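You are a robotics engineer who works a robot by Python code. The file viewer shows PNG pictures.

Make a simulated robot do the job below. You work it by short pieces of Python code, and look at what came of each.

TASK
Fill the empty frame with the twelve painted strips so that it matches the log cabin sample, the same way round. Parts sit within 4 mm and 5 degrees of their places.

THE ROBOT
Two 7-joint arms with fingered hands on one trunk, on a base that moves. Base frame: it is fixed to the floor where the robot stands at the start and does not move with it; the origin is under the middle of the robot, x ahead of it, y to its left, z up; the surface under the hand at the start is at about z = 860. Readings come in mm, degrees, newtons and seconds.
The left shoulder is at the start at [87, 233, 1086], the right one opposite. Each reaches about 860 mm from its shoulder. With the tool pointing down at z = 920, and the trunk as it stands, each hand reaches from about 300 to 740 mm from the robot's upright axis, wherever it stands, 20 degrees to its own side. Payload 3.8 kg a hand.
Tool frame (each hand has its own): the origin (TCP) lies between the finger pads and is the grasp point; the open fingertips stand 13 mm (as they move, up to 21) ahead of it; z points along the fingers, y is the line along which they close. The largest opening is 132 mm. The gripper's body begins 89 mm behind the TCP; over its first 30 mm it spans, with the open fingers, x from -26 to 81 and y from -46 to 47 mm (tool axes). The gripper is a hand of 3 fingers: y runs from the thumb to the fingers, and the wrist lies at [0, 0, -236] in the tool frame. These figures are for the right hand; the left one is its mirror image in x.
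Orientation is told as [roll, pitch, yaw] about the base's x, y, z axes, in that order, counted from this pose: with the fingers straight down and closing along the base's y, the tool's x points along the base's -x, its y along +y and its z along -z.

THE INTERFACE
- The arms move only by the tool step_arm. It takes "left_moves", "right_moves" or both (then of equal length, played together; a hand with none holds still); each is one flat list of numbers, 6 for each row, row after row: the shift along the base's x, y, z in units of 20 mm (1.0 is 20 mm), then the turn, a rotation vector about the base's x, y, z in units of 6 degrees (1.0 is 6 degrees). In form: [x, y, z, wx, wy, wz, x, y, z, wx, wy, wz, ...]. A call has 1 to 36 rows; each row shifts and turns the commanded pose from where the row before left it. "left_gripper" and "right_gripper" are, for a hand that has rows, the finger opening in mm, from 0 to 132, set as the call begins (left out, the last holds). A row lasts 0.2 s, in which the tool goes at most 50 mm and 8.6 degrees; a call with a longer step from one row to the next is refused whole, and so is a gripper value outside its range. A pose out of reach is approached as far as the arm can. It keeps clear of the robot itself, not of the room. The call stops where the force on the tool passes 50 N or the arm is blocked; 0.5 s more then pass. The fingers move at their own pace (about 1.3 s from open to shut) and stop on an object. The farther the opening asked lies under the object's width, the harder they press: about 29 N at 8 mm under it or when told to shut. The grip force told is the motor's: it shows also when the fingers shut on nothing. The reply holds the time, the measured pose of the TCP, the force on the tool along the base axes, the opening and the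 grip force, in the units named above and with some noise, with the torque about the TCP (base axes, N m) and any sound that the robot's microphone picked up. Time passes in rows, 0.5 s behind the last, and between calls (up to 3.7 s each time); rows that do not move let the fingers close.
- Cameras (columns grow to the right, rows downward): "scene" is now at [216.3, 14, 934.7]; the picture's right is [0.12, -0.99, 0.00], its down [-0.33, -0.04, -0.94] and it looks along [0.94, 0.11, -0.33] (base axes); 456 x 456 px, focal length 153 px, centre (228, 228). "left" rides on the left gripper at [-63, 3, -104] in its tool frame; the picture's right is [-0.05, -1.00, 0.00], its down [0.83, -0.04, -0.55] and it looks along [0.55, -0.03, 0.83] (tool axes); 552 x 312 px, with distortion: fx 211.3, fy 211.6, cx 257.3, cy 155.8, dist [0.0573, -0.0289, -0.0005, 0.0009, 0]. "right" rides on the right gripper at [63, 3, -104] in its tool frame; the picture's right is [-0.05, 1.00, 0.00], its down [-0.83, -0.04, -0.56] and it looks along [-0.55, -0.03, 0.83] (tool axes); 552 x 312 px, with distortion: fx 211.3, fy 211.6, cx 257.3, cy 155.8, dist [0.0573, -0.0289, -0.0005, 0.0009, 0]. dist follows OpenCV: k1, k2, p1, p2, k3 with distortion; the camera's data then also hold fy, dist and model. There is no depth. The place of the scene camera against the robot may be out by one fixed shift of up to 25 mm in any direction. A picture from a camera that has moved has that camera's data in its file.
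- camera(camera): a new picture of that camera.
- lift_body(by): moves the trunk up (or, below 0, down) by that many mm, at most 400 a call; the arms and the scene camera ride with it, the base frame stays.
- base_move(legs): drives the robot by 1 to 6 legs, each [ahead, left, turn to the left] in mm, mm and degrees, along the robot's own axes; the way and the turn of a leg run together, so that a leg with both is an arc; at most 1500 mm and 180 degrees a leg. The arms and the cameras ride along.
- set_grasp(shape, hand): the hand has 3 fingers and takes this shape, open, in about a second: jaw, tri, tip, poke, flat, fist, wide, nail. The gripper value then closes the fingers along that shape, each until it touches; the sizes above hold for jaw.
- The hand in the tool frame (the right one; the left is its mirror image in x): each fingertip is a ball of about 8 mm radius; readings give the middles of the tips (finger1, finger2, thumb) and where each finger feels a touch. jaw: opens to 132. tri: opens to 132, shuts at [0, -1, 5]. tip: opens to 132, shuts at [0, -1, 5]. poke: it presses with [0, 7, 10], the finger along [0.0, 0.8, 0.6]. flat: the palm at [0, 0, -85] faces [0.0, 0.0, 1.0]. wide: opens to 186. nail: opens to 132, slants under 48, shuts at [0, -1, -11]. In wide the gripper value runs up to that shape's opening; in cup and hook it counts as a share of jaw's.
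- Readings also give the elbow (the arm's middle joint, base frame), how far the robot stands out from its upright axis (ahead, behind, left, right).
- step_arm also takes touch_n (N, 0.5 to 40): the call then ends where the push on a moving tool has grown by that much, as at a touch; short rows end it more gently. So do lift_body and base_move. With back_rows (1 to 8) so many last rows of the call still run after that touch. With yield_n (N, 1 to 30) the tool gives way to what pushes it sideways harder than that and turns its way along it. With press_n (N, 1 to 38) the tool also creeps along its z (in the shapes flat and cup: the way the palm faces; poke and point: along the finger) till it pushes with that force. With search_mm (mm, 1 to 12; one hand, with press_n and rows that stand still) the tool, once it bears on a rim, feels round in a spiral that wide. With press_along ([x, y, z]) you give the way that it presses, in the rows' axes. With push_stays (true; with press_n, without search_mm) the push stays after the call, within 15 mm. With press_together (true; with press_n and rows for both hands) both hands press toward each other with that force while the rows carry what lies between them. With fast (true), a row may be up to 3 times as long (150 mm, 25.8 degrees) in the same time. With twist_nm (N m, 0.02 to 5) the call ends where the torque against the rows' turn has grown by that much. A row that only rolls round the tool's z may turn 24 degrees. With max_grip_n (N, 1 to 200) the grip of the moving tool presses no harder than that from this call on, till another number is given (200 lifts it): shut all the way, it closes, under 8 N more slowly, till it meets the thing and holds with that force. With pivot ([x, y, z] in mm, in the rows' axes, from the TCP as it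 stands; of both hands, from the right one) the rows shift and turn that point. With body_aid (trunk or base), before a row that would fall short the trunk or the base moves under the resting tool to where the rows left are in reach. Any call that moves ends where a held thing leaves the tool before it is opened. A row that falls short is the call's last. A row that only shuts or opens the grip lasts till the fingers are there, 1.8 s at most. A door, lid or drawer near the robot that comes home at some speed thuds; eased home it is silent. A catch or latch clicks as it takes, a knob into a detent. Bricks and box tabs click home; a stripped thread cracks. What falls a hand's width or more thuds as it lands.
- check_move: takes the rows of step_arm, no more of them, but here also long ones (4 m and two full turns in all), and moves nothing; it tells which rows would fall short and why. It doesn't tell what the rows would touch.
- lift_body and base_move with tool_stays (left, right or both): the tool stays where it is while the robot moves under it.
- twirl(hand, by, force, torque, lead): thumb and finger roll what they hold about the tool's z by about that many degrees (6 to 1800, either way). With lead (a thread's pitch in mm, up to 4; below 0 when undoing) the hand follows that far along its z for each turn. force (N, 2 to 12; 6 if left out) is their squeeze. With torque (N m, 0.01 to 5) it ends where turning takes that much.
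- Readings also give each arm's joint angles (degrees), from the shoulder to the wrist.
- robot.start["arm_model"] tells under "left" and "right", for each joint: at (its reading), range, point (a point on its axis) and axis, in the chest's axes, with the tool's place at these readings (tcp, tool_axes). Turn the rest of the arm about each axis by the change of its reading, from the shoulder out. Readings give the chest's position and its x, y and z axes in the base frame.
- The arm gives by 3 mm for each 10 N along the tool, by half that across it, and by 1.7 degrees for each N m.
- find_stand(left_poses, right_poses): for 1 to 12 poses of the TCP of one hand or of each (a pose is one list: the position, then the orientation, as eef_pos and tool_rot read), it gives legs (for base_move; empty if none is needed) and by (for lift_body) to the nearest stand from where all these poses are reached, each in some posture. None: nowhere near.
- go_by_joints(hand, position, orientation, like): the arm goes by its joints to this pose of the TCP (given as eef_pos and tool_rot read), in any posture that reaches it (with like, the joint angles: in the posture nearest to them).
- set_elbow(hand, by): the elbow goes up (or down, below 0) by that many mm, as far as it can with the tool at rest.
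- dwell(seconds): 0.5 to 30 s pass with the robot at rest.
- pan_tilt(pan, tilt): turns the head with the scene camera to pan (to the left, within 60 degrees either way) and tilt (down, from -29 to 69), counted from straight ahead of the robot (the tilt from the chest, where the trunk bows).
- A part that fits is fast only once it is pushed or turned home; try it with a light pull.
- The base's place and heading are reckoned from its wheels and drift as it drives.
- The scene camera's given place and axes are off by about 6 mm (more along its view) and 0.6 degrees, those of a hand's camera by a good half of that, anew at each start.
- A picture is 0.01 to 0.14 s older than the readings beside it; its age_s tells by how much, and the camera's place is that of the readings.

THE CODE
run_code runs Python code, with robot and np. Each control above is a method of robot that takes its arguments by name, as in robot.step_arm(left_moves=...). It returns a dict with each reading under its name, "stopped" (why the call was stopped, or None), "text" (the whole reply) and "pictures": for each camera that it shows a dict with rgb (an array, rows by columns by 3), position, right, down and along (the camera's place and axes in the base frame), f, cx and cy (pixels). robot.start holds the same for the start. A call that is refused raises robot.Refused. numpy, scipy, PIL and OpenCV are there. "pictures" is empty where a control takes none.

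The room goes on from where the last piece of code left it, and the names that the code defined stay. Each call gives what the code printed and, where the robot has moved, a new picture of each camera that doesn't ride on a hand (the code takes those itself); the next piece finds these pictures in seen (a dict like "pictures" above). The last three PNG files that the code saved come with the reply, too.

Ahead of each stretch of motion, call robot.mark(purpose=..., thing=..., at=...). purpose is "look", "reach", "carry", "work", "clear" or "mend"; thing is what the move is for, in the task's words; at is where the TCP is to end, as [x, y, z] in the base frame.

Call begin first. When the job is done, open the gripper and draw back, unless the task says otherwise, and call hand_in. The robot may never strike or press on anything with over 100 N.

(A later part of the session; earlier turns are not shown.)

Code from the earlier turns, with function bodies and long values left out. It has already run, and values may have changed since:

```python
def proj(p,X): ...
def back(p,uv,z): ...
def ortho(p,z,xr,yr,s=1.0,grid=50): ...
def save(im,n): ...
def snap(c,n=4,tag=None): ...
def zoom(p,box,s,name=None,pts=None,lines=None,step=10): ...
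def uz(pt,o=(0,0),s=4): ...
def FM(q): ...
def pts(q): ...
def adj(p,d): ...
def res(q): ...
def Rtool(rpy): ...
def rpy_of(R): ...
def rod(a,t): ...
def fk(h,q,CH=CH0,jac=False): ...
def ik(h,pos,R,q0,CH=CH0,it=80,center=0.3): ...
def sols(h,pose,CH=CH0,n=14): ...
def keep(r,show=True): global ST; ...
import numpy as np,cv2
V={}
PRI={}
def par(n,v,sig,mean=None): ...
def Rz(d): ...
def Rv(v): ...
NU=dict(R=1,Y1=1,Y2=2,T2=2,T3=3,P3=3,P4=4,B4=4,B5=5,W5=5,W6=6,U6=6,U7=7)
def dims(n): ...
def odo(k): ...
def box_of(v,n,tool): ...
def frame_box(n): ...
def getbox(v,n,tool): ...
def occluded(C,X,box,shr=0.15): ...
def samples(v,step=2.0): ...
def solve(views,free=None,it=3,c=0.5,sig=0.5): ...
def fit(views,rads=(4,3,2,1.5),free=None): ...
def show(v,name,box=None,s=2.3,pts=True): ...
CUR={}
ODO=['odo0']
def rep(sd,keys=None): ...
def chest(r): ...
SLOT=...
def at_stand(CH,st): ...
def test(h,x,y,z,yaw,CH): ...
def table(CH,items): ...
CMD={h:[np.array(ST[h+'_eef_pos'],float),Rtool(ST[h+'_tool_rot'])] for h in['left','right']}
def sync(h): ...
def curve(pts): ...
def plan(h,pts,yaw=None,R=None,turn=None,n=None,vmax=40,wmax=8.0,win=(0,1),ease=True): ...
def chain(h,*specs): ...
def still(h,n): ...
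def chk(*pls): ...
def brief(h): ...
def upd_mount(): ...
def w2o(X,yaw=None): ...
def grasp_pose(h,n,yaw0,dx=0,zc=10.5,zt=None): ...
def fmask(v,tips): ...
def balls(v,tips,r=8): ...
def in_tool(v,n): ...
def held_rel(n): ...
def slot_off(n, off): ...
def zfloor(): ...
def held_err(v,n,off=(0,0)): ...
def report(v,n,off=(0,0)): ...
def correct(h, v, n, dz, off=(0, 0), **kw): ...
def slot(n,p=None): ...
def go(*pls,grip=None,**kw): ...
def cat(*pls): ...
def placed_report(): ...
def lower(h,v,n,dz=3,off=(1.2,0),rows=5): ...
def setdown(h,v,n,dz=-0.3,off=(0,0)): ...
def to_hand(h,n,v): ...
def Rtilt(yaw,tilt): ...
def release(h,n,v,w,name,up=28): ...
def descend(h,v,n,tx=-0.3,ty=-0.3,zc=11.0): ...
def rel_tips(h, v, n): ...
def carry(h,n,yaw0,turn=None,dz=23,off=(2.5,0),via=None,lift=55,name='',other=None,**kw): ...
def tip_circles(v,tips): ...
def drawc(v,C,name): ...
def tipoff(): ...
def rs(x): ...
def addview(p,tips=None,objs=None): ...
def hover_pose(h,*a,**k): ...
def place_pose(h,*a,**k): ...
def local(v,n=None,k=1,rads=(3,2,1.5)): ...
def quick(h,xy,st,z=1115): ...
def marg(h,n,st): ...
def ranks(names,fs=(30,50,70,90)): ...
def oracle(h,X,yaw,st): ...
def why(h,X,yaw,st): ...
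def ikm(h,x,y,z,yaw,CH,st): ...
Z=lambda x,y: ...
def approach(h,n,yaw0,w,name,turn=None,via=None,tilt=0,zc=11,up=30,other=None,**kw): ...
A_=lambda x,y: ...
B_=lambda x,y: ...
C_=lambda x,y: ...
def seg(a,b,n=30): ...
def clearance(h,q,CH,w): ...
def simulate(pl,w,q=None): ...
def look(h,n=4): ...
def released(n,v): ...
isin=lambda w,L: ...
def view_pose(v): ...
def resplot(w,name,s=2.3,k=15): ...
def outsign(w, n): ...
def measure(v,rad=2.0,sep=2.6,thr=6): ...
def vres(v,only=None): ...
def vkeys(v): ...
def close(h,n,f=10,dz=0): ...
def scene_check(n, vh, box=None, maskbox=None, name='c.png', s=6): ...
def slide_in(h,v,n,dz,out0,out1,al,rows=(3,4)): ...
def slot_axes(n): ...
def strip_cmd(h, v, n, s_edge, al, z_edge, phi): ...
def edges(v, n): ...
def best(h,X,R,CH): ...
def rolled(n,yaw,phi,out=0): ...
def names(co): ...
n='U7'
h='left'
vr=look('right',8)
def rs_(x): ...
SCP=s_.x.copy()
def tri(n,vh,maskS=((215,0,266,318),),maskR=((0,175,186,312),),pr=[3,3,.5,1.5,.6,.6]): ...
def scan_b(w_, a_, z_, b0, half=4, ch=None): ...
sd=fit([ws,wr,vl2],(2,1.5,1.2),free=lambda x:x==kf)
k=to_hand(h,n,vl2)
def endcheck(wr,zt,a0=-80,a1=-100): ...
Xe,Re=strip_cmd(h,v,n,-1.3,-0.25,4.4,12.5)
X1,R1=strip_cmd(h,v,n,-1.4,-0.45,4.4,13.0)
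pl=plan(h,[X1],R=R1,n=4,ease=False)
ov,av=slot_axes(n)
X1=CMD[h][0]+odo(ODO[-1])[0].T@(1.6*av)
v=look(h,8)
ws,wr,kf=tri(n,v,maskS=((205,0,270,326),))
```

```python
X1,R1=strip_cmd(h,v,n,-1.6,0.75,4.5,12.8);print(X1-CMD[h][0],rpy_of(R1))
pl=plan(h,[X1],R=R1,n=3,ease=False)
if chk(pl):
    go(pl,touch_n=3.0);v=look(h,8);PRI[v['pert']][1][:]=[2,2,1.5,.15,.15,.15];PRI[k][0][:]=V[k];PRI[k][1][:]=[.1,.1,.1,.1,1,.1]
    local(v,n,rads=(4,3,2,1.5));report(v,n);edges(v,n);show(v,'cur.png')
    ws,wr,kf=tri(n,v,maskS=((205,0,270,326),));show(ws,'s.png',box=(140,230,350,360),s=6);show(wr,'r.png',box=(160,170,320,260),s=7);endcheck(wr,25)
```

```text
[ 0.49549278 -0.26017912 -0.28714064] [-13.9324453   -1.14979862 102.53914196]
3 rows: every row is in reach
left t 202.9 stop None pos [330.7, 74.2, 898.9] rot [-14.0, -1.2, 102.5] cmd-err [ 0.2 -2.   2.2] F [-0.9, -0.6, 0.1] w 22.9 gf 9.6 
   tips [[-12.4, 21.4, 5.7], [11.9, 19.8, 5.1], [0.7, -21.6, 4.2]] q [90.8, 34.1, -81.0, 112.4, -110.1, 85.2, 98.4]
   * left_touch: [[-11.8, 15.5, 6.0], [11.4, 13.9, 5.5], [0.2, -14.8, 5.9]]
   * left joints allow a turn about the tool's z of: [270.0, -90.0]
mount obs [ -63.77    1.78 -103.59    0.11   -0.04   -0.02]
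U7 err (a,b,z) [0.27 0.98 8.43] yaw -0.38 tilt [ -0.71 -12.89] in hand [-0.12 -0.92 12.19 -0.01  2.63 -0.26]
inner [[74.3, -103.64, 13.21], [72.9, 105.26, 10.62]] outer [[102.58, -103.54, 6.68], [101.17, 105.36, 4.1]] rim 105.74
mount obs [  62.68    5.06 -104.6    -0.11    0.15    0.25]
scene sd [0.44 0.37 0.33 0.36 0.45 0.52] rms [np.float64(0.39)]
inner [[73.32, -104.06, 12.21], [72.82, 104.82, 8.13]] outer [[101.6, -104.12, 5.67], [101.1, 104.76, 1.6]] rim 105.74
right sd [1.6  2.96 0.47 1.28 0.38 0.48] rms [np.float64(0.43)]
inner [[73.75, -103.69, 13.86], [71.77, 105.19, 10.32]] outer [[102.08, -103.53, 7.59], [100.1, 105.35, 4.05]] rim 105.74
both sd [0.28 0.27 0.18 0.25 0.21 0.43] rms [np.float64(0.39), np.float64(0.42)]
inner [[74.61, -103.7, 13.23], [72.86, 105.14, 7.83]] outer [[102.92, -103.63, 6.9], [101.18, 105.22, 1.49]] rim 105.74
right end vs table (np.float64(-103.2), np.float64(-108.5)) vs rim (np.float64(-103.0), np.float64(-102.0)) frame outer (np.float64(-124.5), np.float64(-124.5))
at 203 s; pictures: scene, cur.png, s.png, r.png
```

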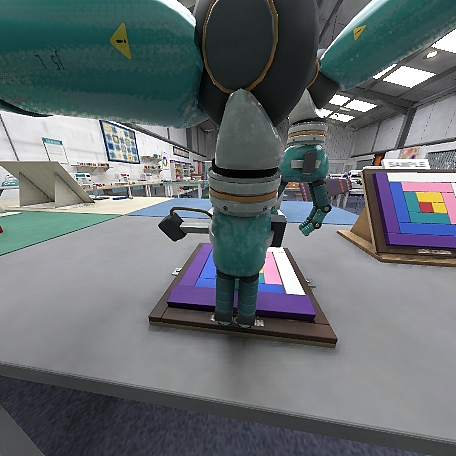

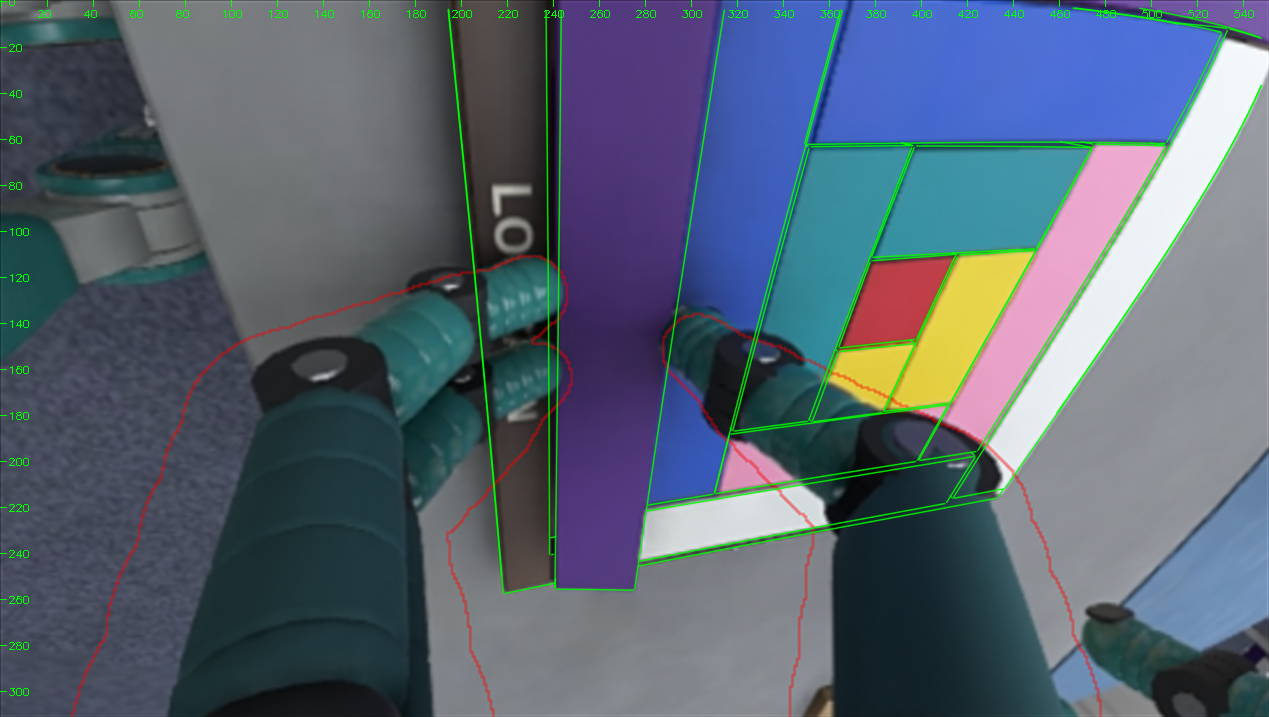

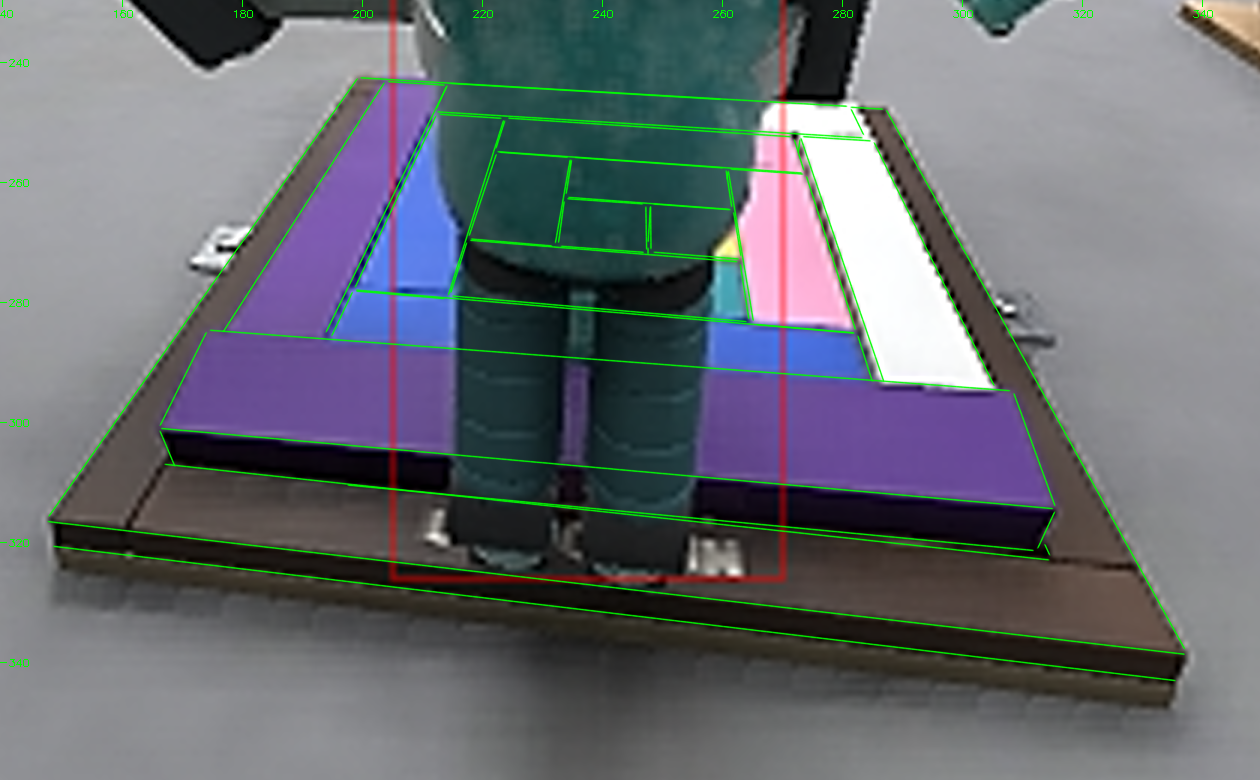

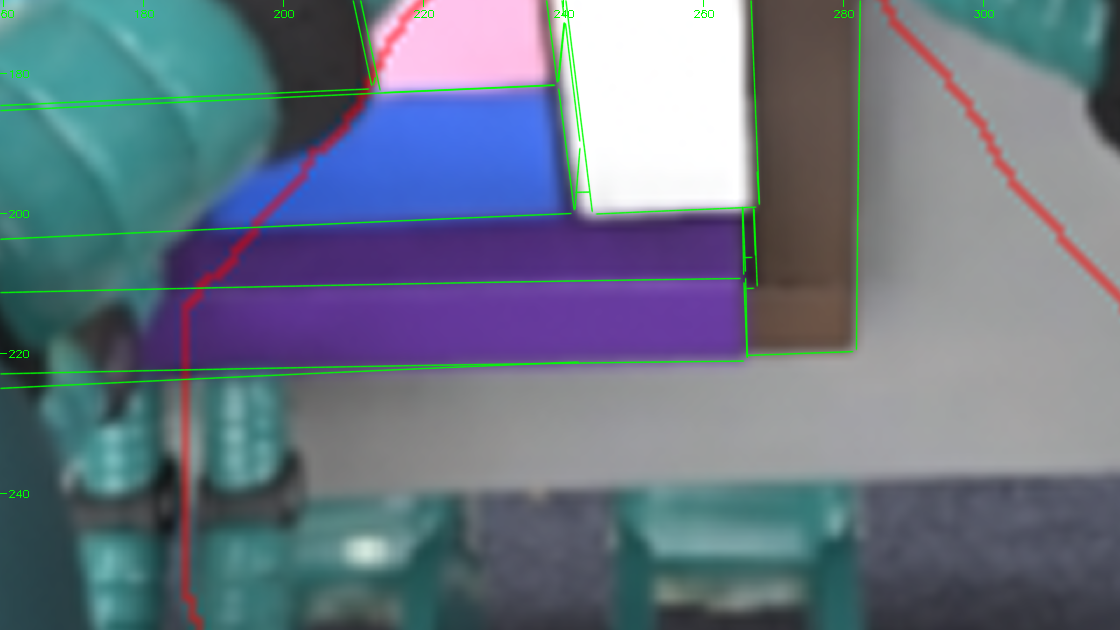

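```python
v=release(h,n,v,36,'long purple strip',up=30)
show(v,'cur.png');ps_=snap('scene',8);zoom(ps_,(140,230,350,360),6,'z.png');pr_=snap('right',8);zoom(pr_,(160,170,320,260),7,'r.png')
```

```text
left t 205.2 stop None pos [331.5, 74.8, 927.4] rot [-14.0, -1.2, 102.4] cmd-err [ 1.  -1.4  0.7] F [0.1, -0.4, -0.8] w 35.5 gf 0.0 
   tips [[-11.3, 26.3, 4.8], [11.8, 25.8, 4.9], [-0.2, -27.5, 3.9]] q [93.3, 35.2, -78.3, 113.3, -106.4, 87.3, 97.8]
   * left joints allow a turn about the tool's z of: [270.0, -80.0]
mount obs [ -64.38    2.76 -105.89    0.18   -0.05   -0.17]
Y1 [ 0.56 -0.44] -0.09 | Y2 [-0.28 -0.14] -0.34 | T2 [-0.17 -0.27] -0.73 | T3 [0.08 0.25] -0.2 | P3 [-1.02  0.01] -0.08 | P4 [-1.04  0.15] -0.26 | B4 [-1.3  -0.25] -0.07 | B5 [0. 0.] -0.11 | W5 [-0.49 -1.83] -0.03 | W6 [0.4  1.02] 0.17 | U6 [-2.31  0.73] -0.32 | U7 [ 0.9  -0.19] -0.07 |
at 205 s; pictures: scene, cur.png, z.png, r.png
```

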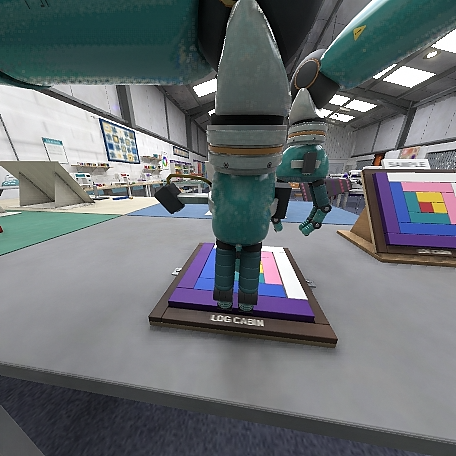

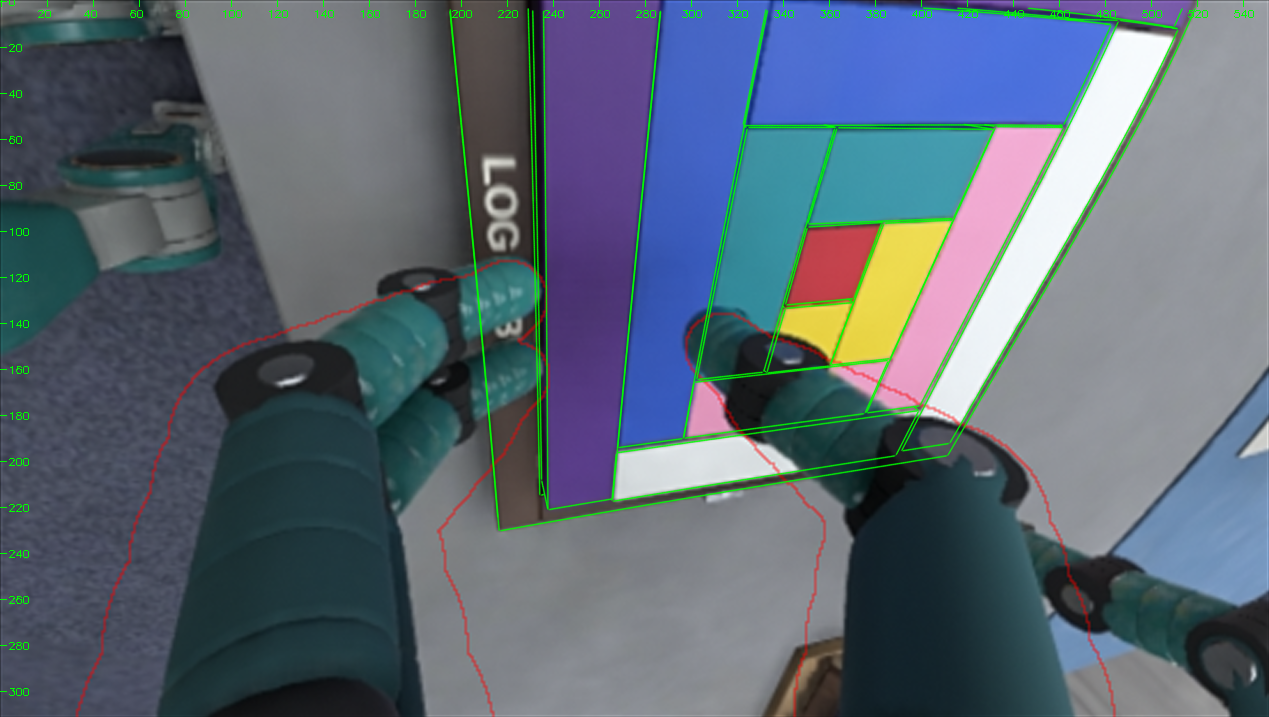

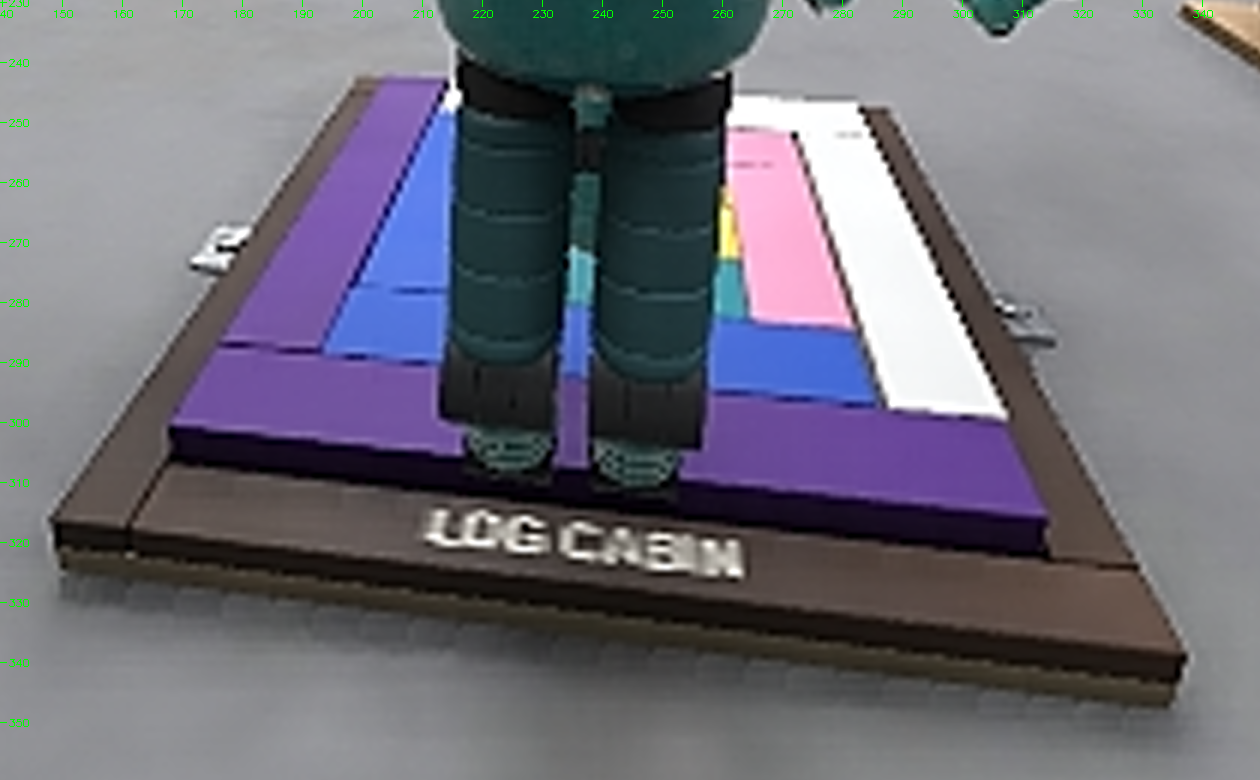

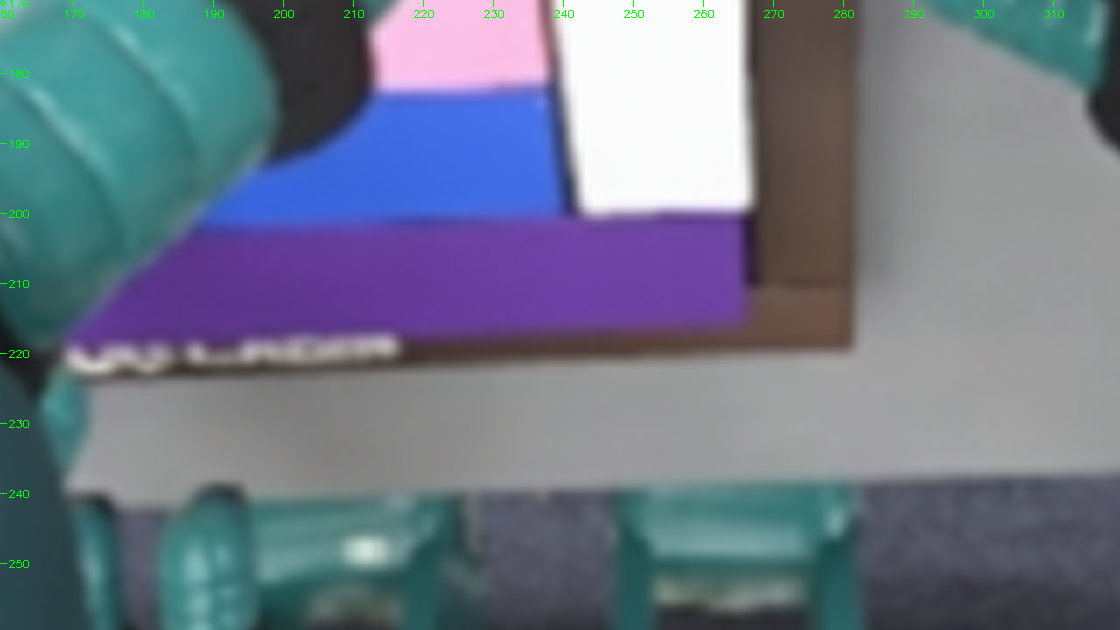

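```python
for m_ in SLOT:
    par(m_+'_end',slot(m_)+[0,0,0],[2.5,2.5,1.5]);g0=V[CUR[m_][1]];per=90 if NU[m_]==1 else 180
    V[m_+'_end'][2]=PRI[m_+'_end'][0][2]=slot(m_)[2];CUR[m_]=('floor',m_+'_end')
wl=look('left',8);V[wl['pert']][:]=V[v['pert']];PRI[wl['pert']][1][:]=[2,2,1.5,.15,.15,.15]
wr=look('right',8);V[wr['pert']][:]=V[vr['pert']];PRI[wr['pert']][1][:]=[2,2,1.5,.2,.2,.2];wr['mask'][190:312,0:170]=1
ws=look('scene',8);V[ws['pert']][:]=SCP;ws['mask']=np.zeros((456,456),np.uint8);ws['mask'][0:316,208:266]=1
keys={m_+'_end' for m_ in SLOT}|{wl['pert'],wr['pert'],ws['pert']}
sd=fit([wl,wr,ws],(3,2,1.5,1.2),free=lambda x:x in keys);placed_report();print({m_:sd[m_+'_end'].round(1).tolist() for m_ in SLOT})
# height and lean of each strip
for m_ in SLOT:
    g_=V[m_+'_end'];par(m_+'_fr',[*g_,0,0,0],[1,1,.7,2,3,3]);ww=[]
    for w_ in(wl,wr,ws):
        w2=dict(w_);w2['objs']=dict(w_['objs']);w2['objs'][m_]=('free',m_+'_fr');ww.append(w2)
    s2=fit(ww,(2,1.5),free=lambda x:x==m_+'_fr');print(m_,'dz, lean',V[m_+'_fr'][3:].round(2),'sd',s2[m_+'_fr'][3:].round(2))
show(wr,'r.png',box=(0,0,320,240),s=4)
```

```text
mount obs [ -64.38    2.76 -105.89    0.18   -0.05   -0.17]
mount obs [  62.48    5.16 -104.61   -0.02    0.15    0.25]
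Y1 [0. 0.] 0.0 | Y2 [0. 0.] 0.0 | T2 [ 0.   -0.14] 0.32 | T3 [0.   0.43] 0.0 | P3 [0. 0.] 0.0 | P4 [0.67 1.86] 0.25 | B4 [0.48 1.64] 0.18 | B5 [0. 0.] 0.0 | W5 [ 1.09 -0.9 ] 0.09 | W6 [2.13 0.  ] 0.08 | U6 [4.8  0.96] -0.05 | U7 [1.2  0.41] -0.05 | 
Traceback (most recent call last):
  File "code129", line 8, in <module>
    sd=fit([wl,wr,ws],(3,2,1.5,1.2),free=lambda x:x in keys);placed_report();print({m_:sd[m_+'_end'].round(1).tolist() for m_ in SLOT})
                                                                                       ~~^^^^^^^^^^^
KeyError: 'Y1_end'
at 205 s; pictures: none, as the robot has not moved
```

```python
import cv2
from PIL import Image
for m_ in SLOT: V[m_+'_end'][:]=PRI[m_+'_end'][0]
V[wl['pert']][:]=V[v['pert']];V[wr['pert']][:]=V[vr['pert']];V[ws['pert']][:]=SCP
for w_ in(wl,wr,ws):
    w_['skip']=tuple(SLOT);fit([w_],(2,1.5),free=lambda x:x==w_['pert']);print(V[w_['pert']].round(2),np.sqrt((vres(w_)**2).mean()).round(2))
def ortho(w_,s=4,H=120,z=17.3,grid=True):
    q_,_=view_pose(w_);g=np.arange(-H,H,1/s)+.5/s;B,A=np.meshgrid(-g,-g)
    Pw=np.r_[V['frame'][:2],zfloor()]+np.c_[A.ravel(),B.ravel(),np.full(A.size,z)]@Rz(V['frame'][2]).T;uv=np.asarray(proj(q_,Pw))[:,:2].astype(np.float32)
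    im=cv2.remap(np.ascontiguousarray(q_['rgb']).astype(np.uint8),uv[:,0].reshape(A.shape),uv[:,1].reshape(A.shape),cv2.INTER_CUBIC)
    if grid:
        for m_,(a_,b_,o_) in list(SLOT.items())+[('R',(0,0,0))]:
            L=NU.get(m_,1)*15;ha,hb=(15,L) if o_==90 else(L,15)
            cv2.rectangle(im,(int((H-b_*30-hb)*s),int((H-a_*30-ha)*s)),(int((H-b_*30+hb)*s),int((H-a_*30+ha)*s)),(0,255,0),1)
    return im
Image.fromarray(ortho(wr)).save('r.png');Image.fromarray(ortho(wl)).save('l.png');Image.fromarray(ortho(ws)).save('s.png')
```

```text
[-0.08 -1.55 -0.76  0.03 -0.    0.01] 0.11
[-0.39  1.76 -1.3   0.08 -0.03  0.15] 0.28
[ -4.44 -16.86  -1.7   -0.7   -0.08   0.18] 0.39
at 205 s; pictures: r.png, l.png, s.png
```

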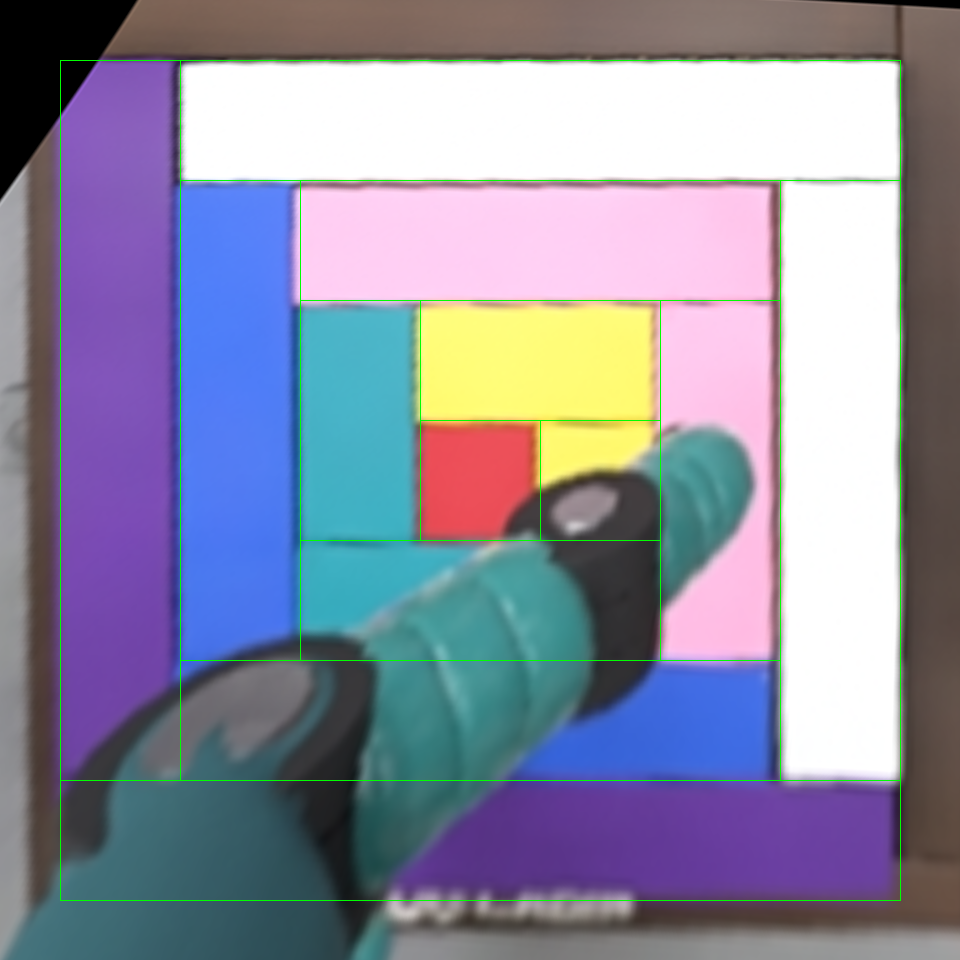

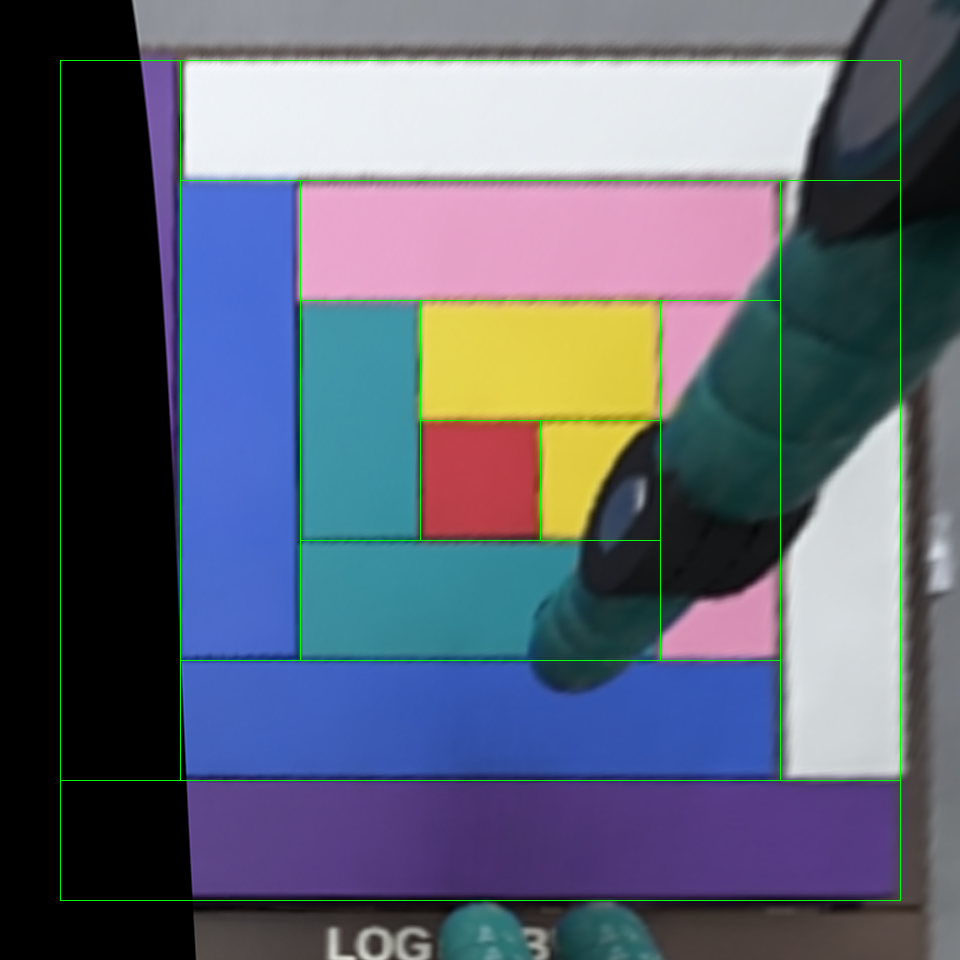

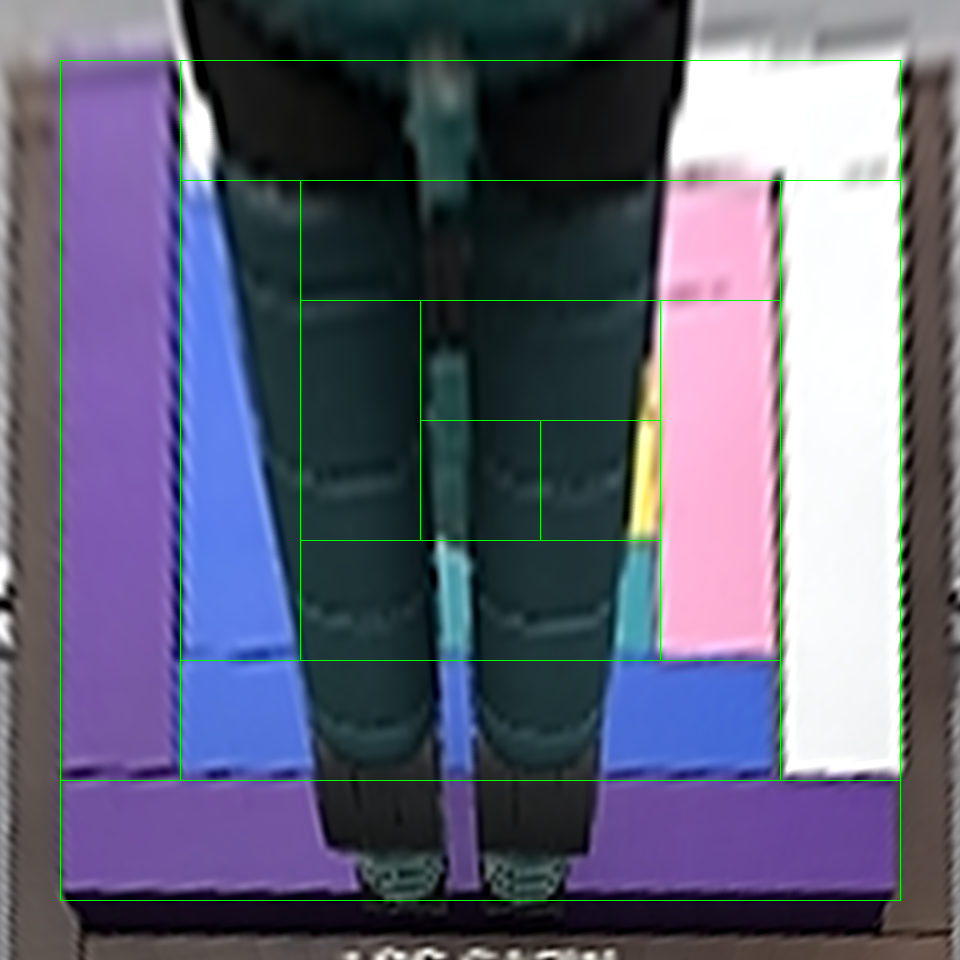

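```python
pL=CMD['left'][0];pR=CMD['right'][0]
XL=np.array([305.,290,1005]);XR=np.array([410.,-150,1010])
pl=plan('left',[pL+[0,8,45],XL],R=Rtool([0,0,rpy_of(CMD['left'][1])[2]]),win=(.1,.9),vmax=42)
pr=plan('right',[pR+[-8,-20,25],XR],n=len(pl['rows']))
ok=chk(pl,pr);simulate(pr,80)
if ok:
    robot.mark(purpose='clear',thing='filled frame',at=XL.tolist())
    go(pl,pr,grip={'left':80,'right':80})
ps_=snap('scene',8);zoom(ps_,(140,160,456,360),4,'z.png')
ws=look('scene',8);V[ws['pert']][:]=SCP;ws['skip']=tuple(SLOT);fit([ws],(3,2,1.5),free=lambda x:x==ws['pert']);Image.fromarray(ortho(ws,s=3,H=130)).save('s.png')
```

```text
8 rows: every row is in reach
min clearance {'fore': 309, 'wrist': 280, 'palm': 255, 'cam': 232, 'fing': 202} end q [ 120.   73. -109.  111.  -69.   71.  -36.] elbow [ 271. -400. 1334.]
left t 207.3 stop None pos [306.0, 290.3, 1006.7] rot [-0.3, 0.2, 102.6] cmd-err [1.  0.3 1.7] F [-0.1, 0.6, -0.1] w 79.0 gf 0.0 
   tips [[-11.7, 47.7, 5.4], [12.0, 48.1, 4.9], [-0.4, -48.5, 4.7]] q [86.9, 70.5, -66.2, 112.7, -82.4, 91.0, 61.5]
   * left joints allow a turn about the tool's z of: [230.0, -110.0]
   * right joints allow a turn about the tool's z of: [220.0, -140.0]
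right t 207.3 stop None pos [410.2, -148.7, 1009.0] rot [-0.2, 0.2, -167.4] cmd-err [ 0.2  1.3 -1. ] F [-0.4, 0.0, -0.1] w 77.3 gf 0.1 
   tips [[12.2, 46.9, 5.0], [-12.3, 47.0, 5.0], [-0.3, -48.8, 3.6]] q [118.4, 72.6, -108.0, 111.3, -69.8, 70.8, -35.8]
   * left joints allow a turn about the tool's z of: [230.0, -110.0]
   * right joints allow a turn about the tool's z of: [220.0, -140.0]
at 207 s; pictures: scene, z.png, s.png
```

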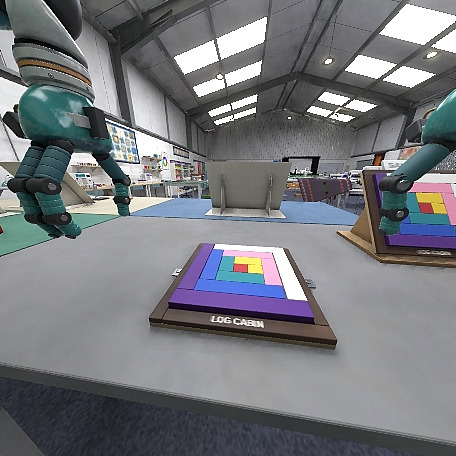

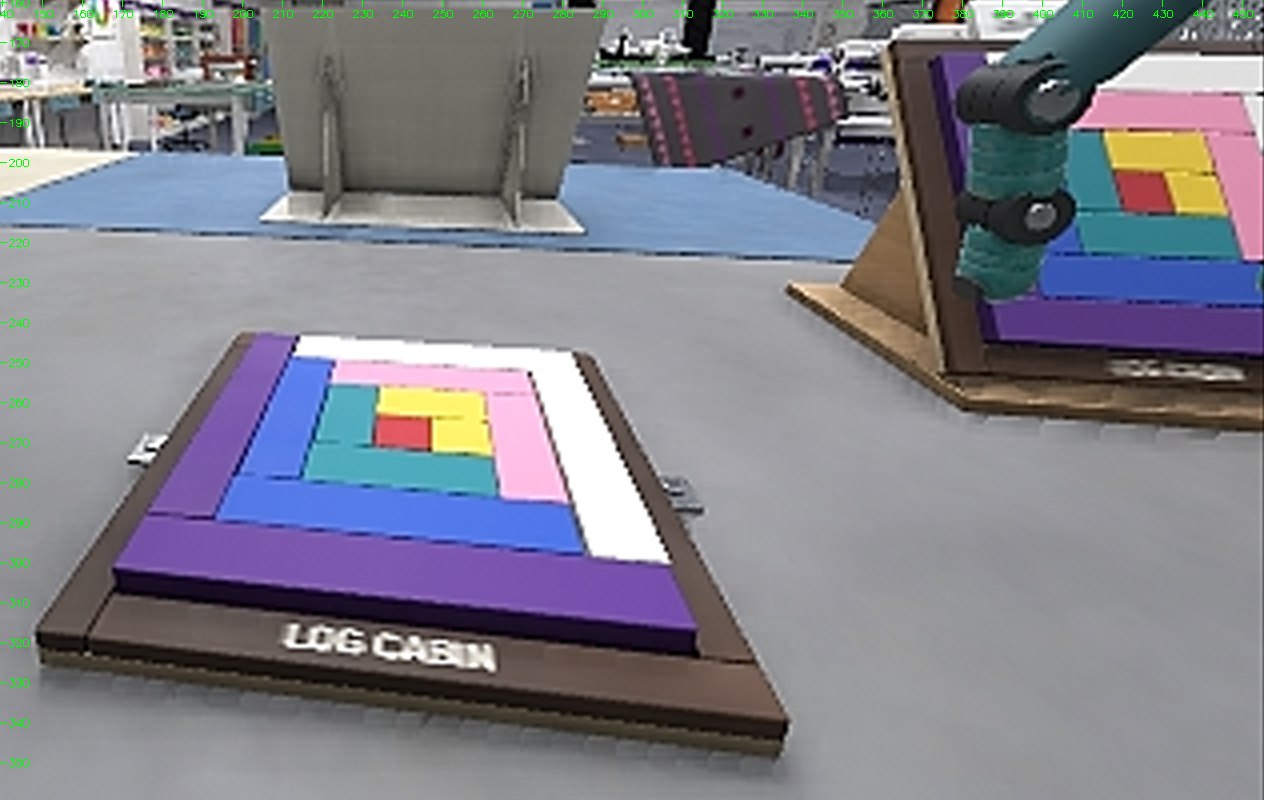

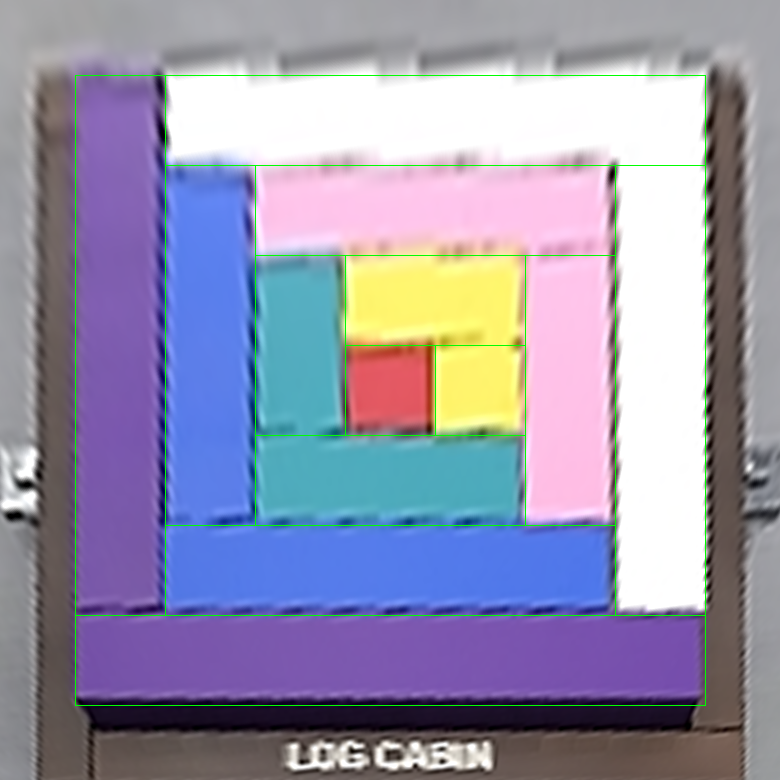

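Request:
hand_in()

```text
Handed in.
```

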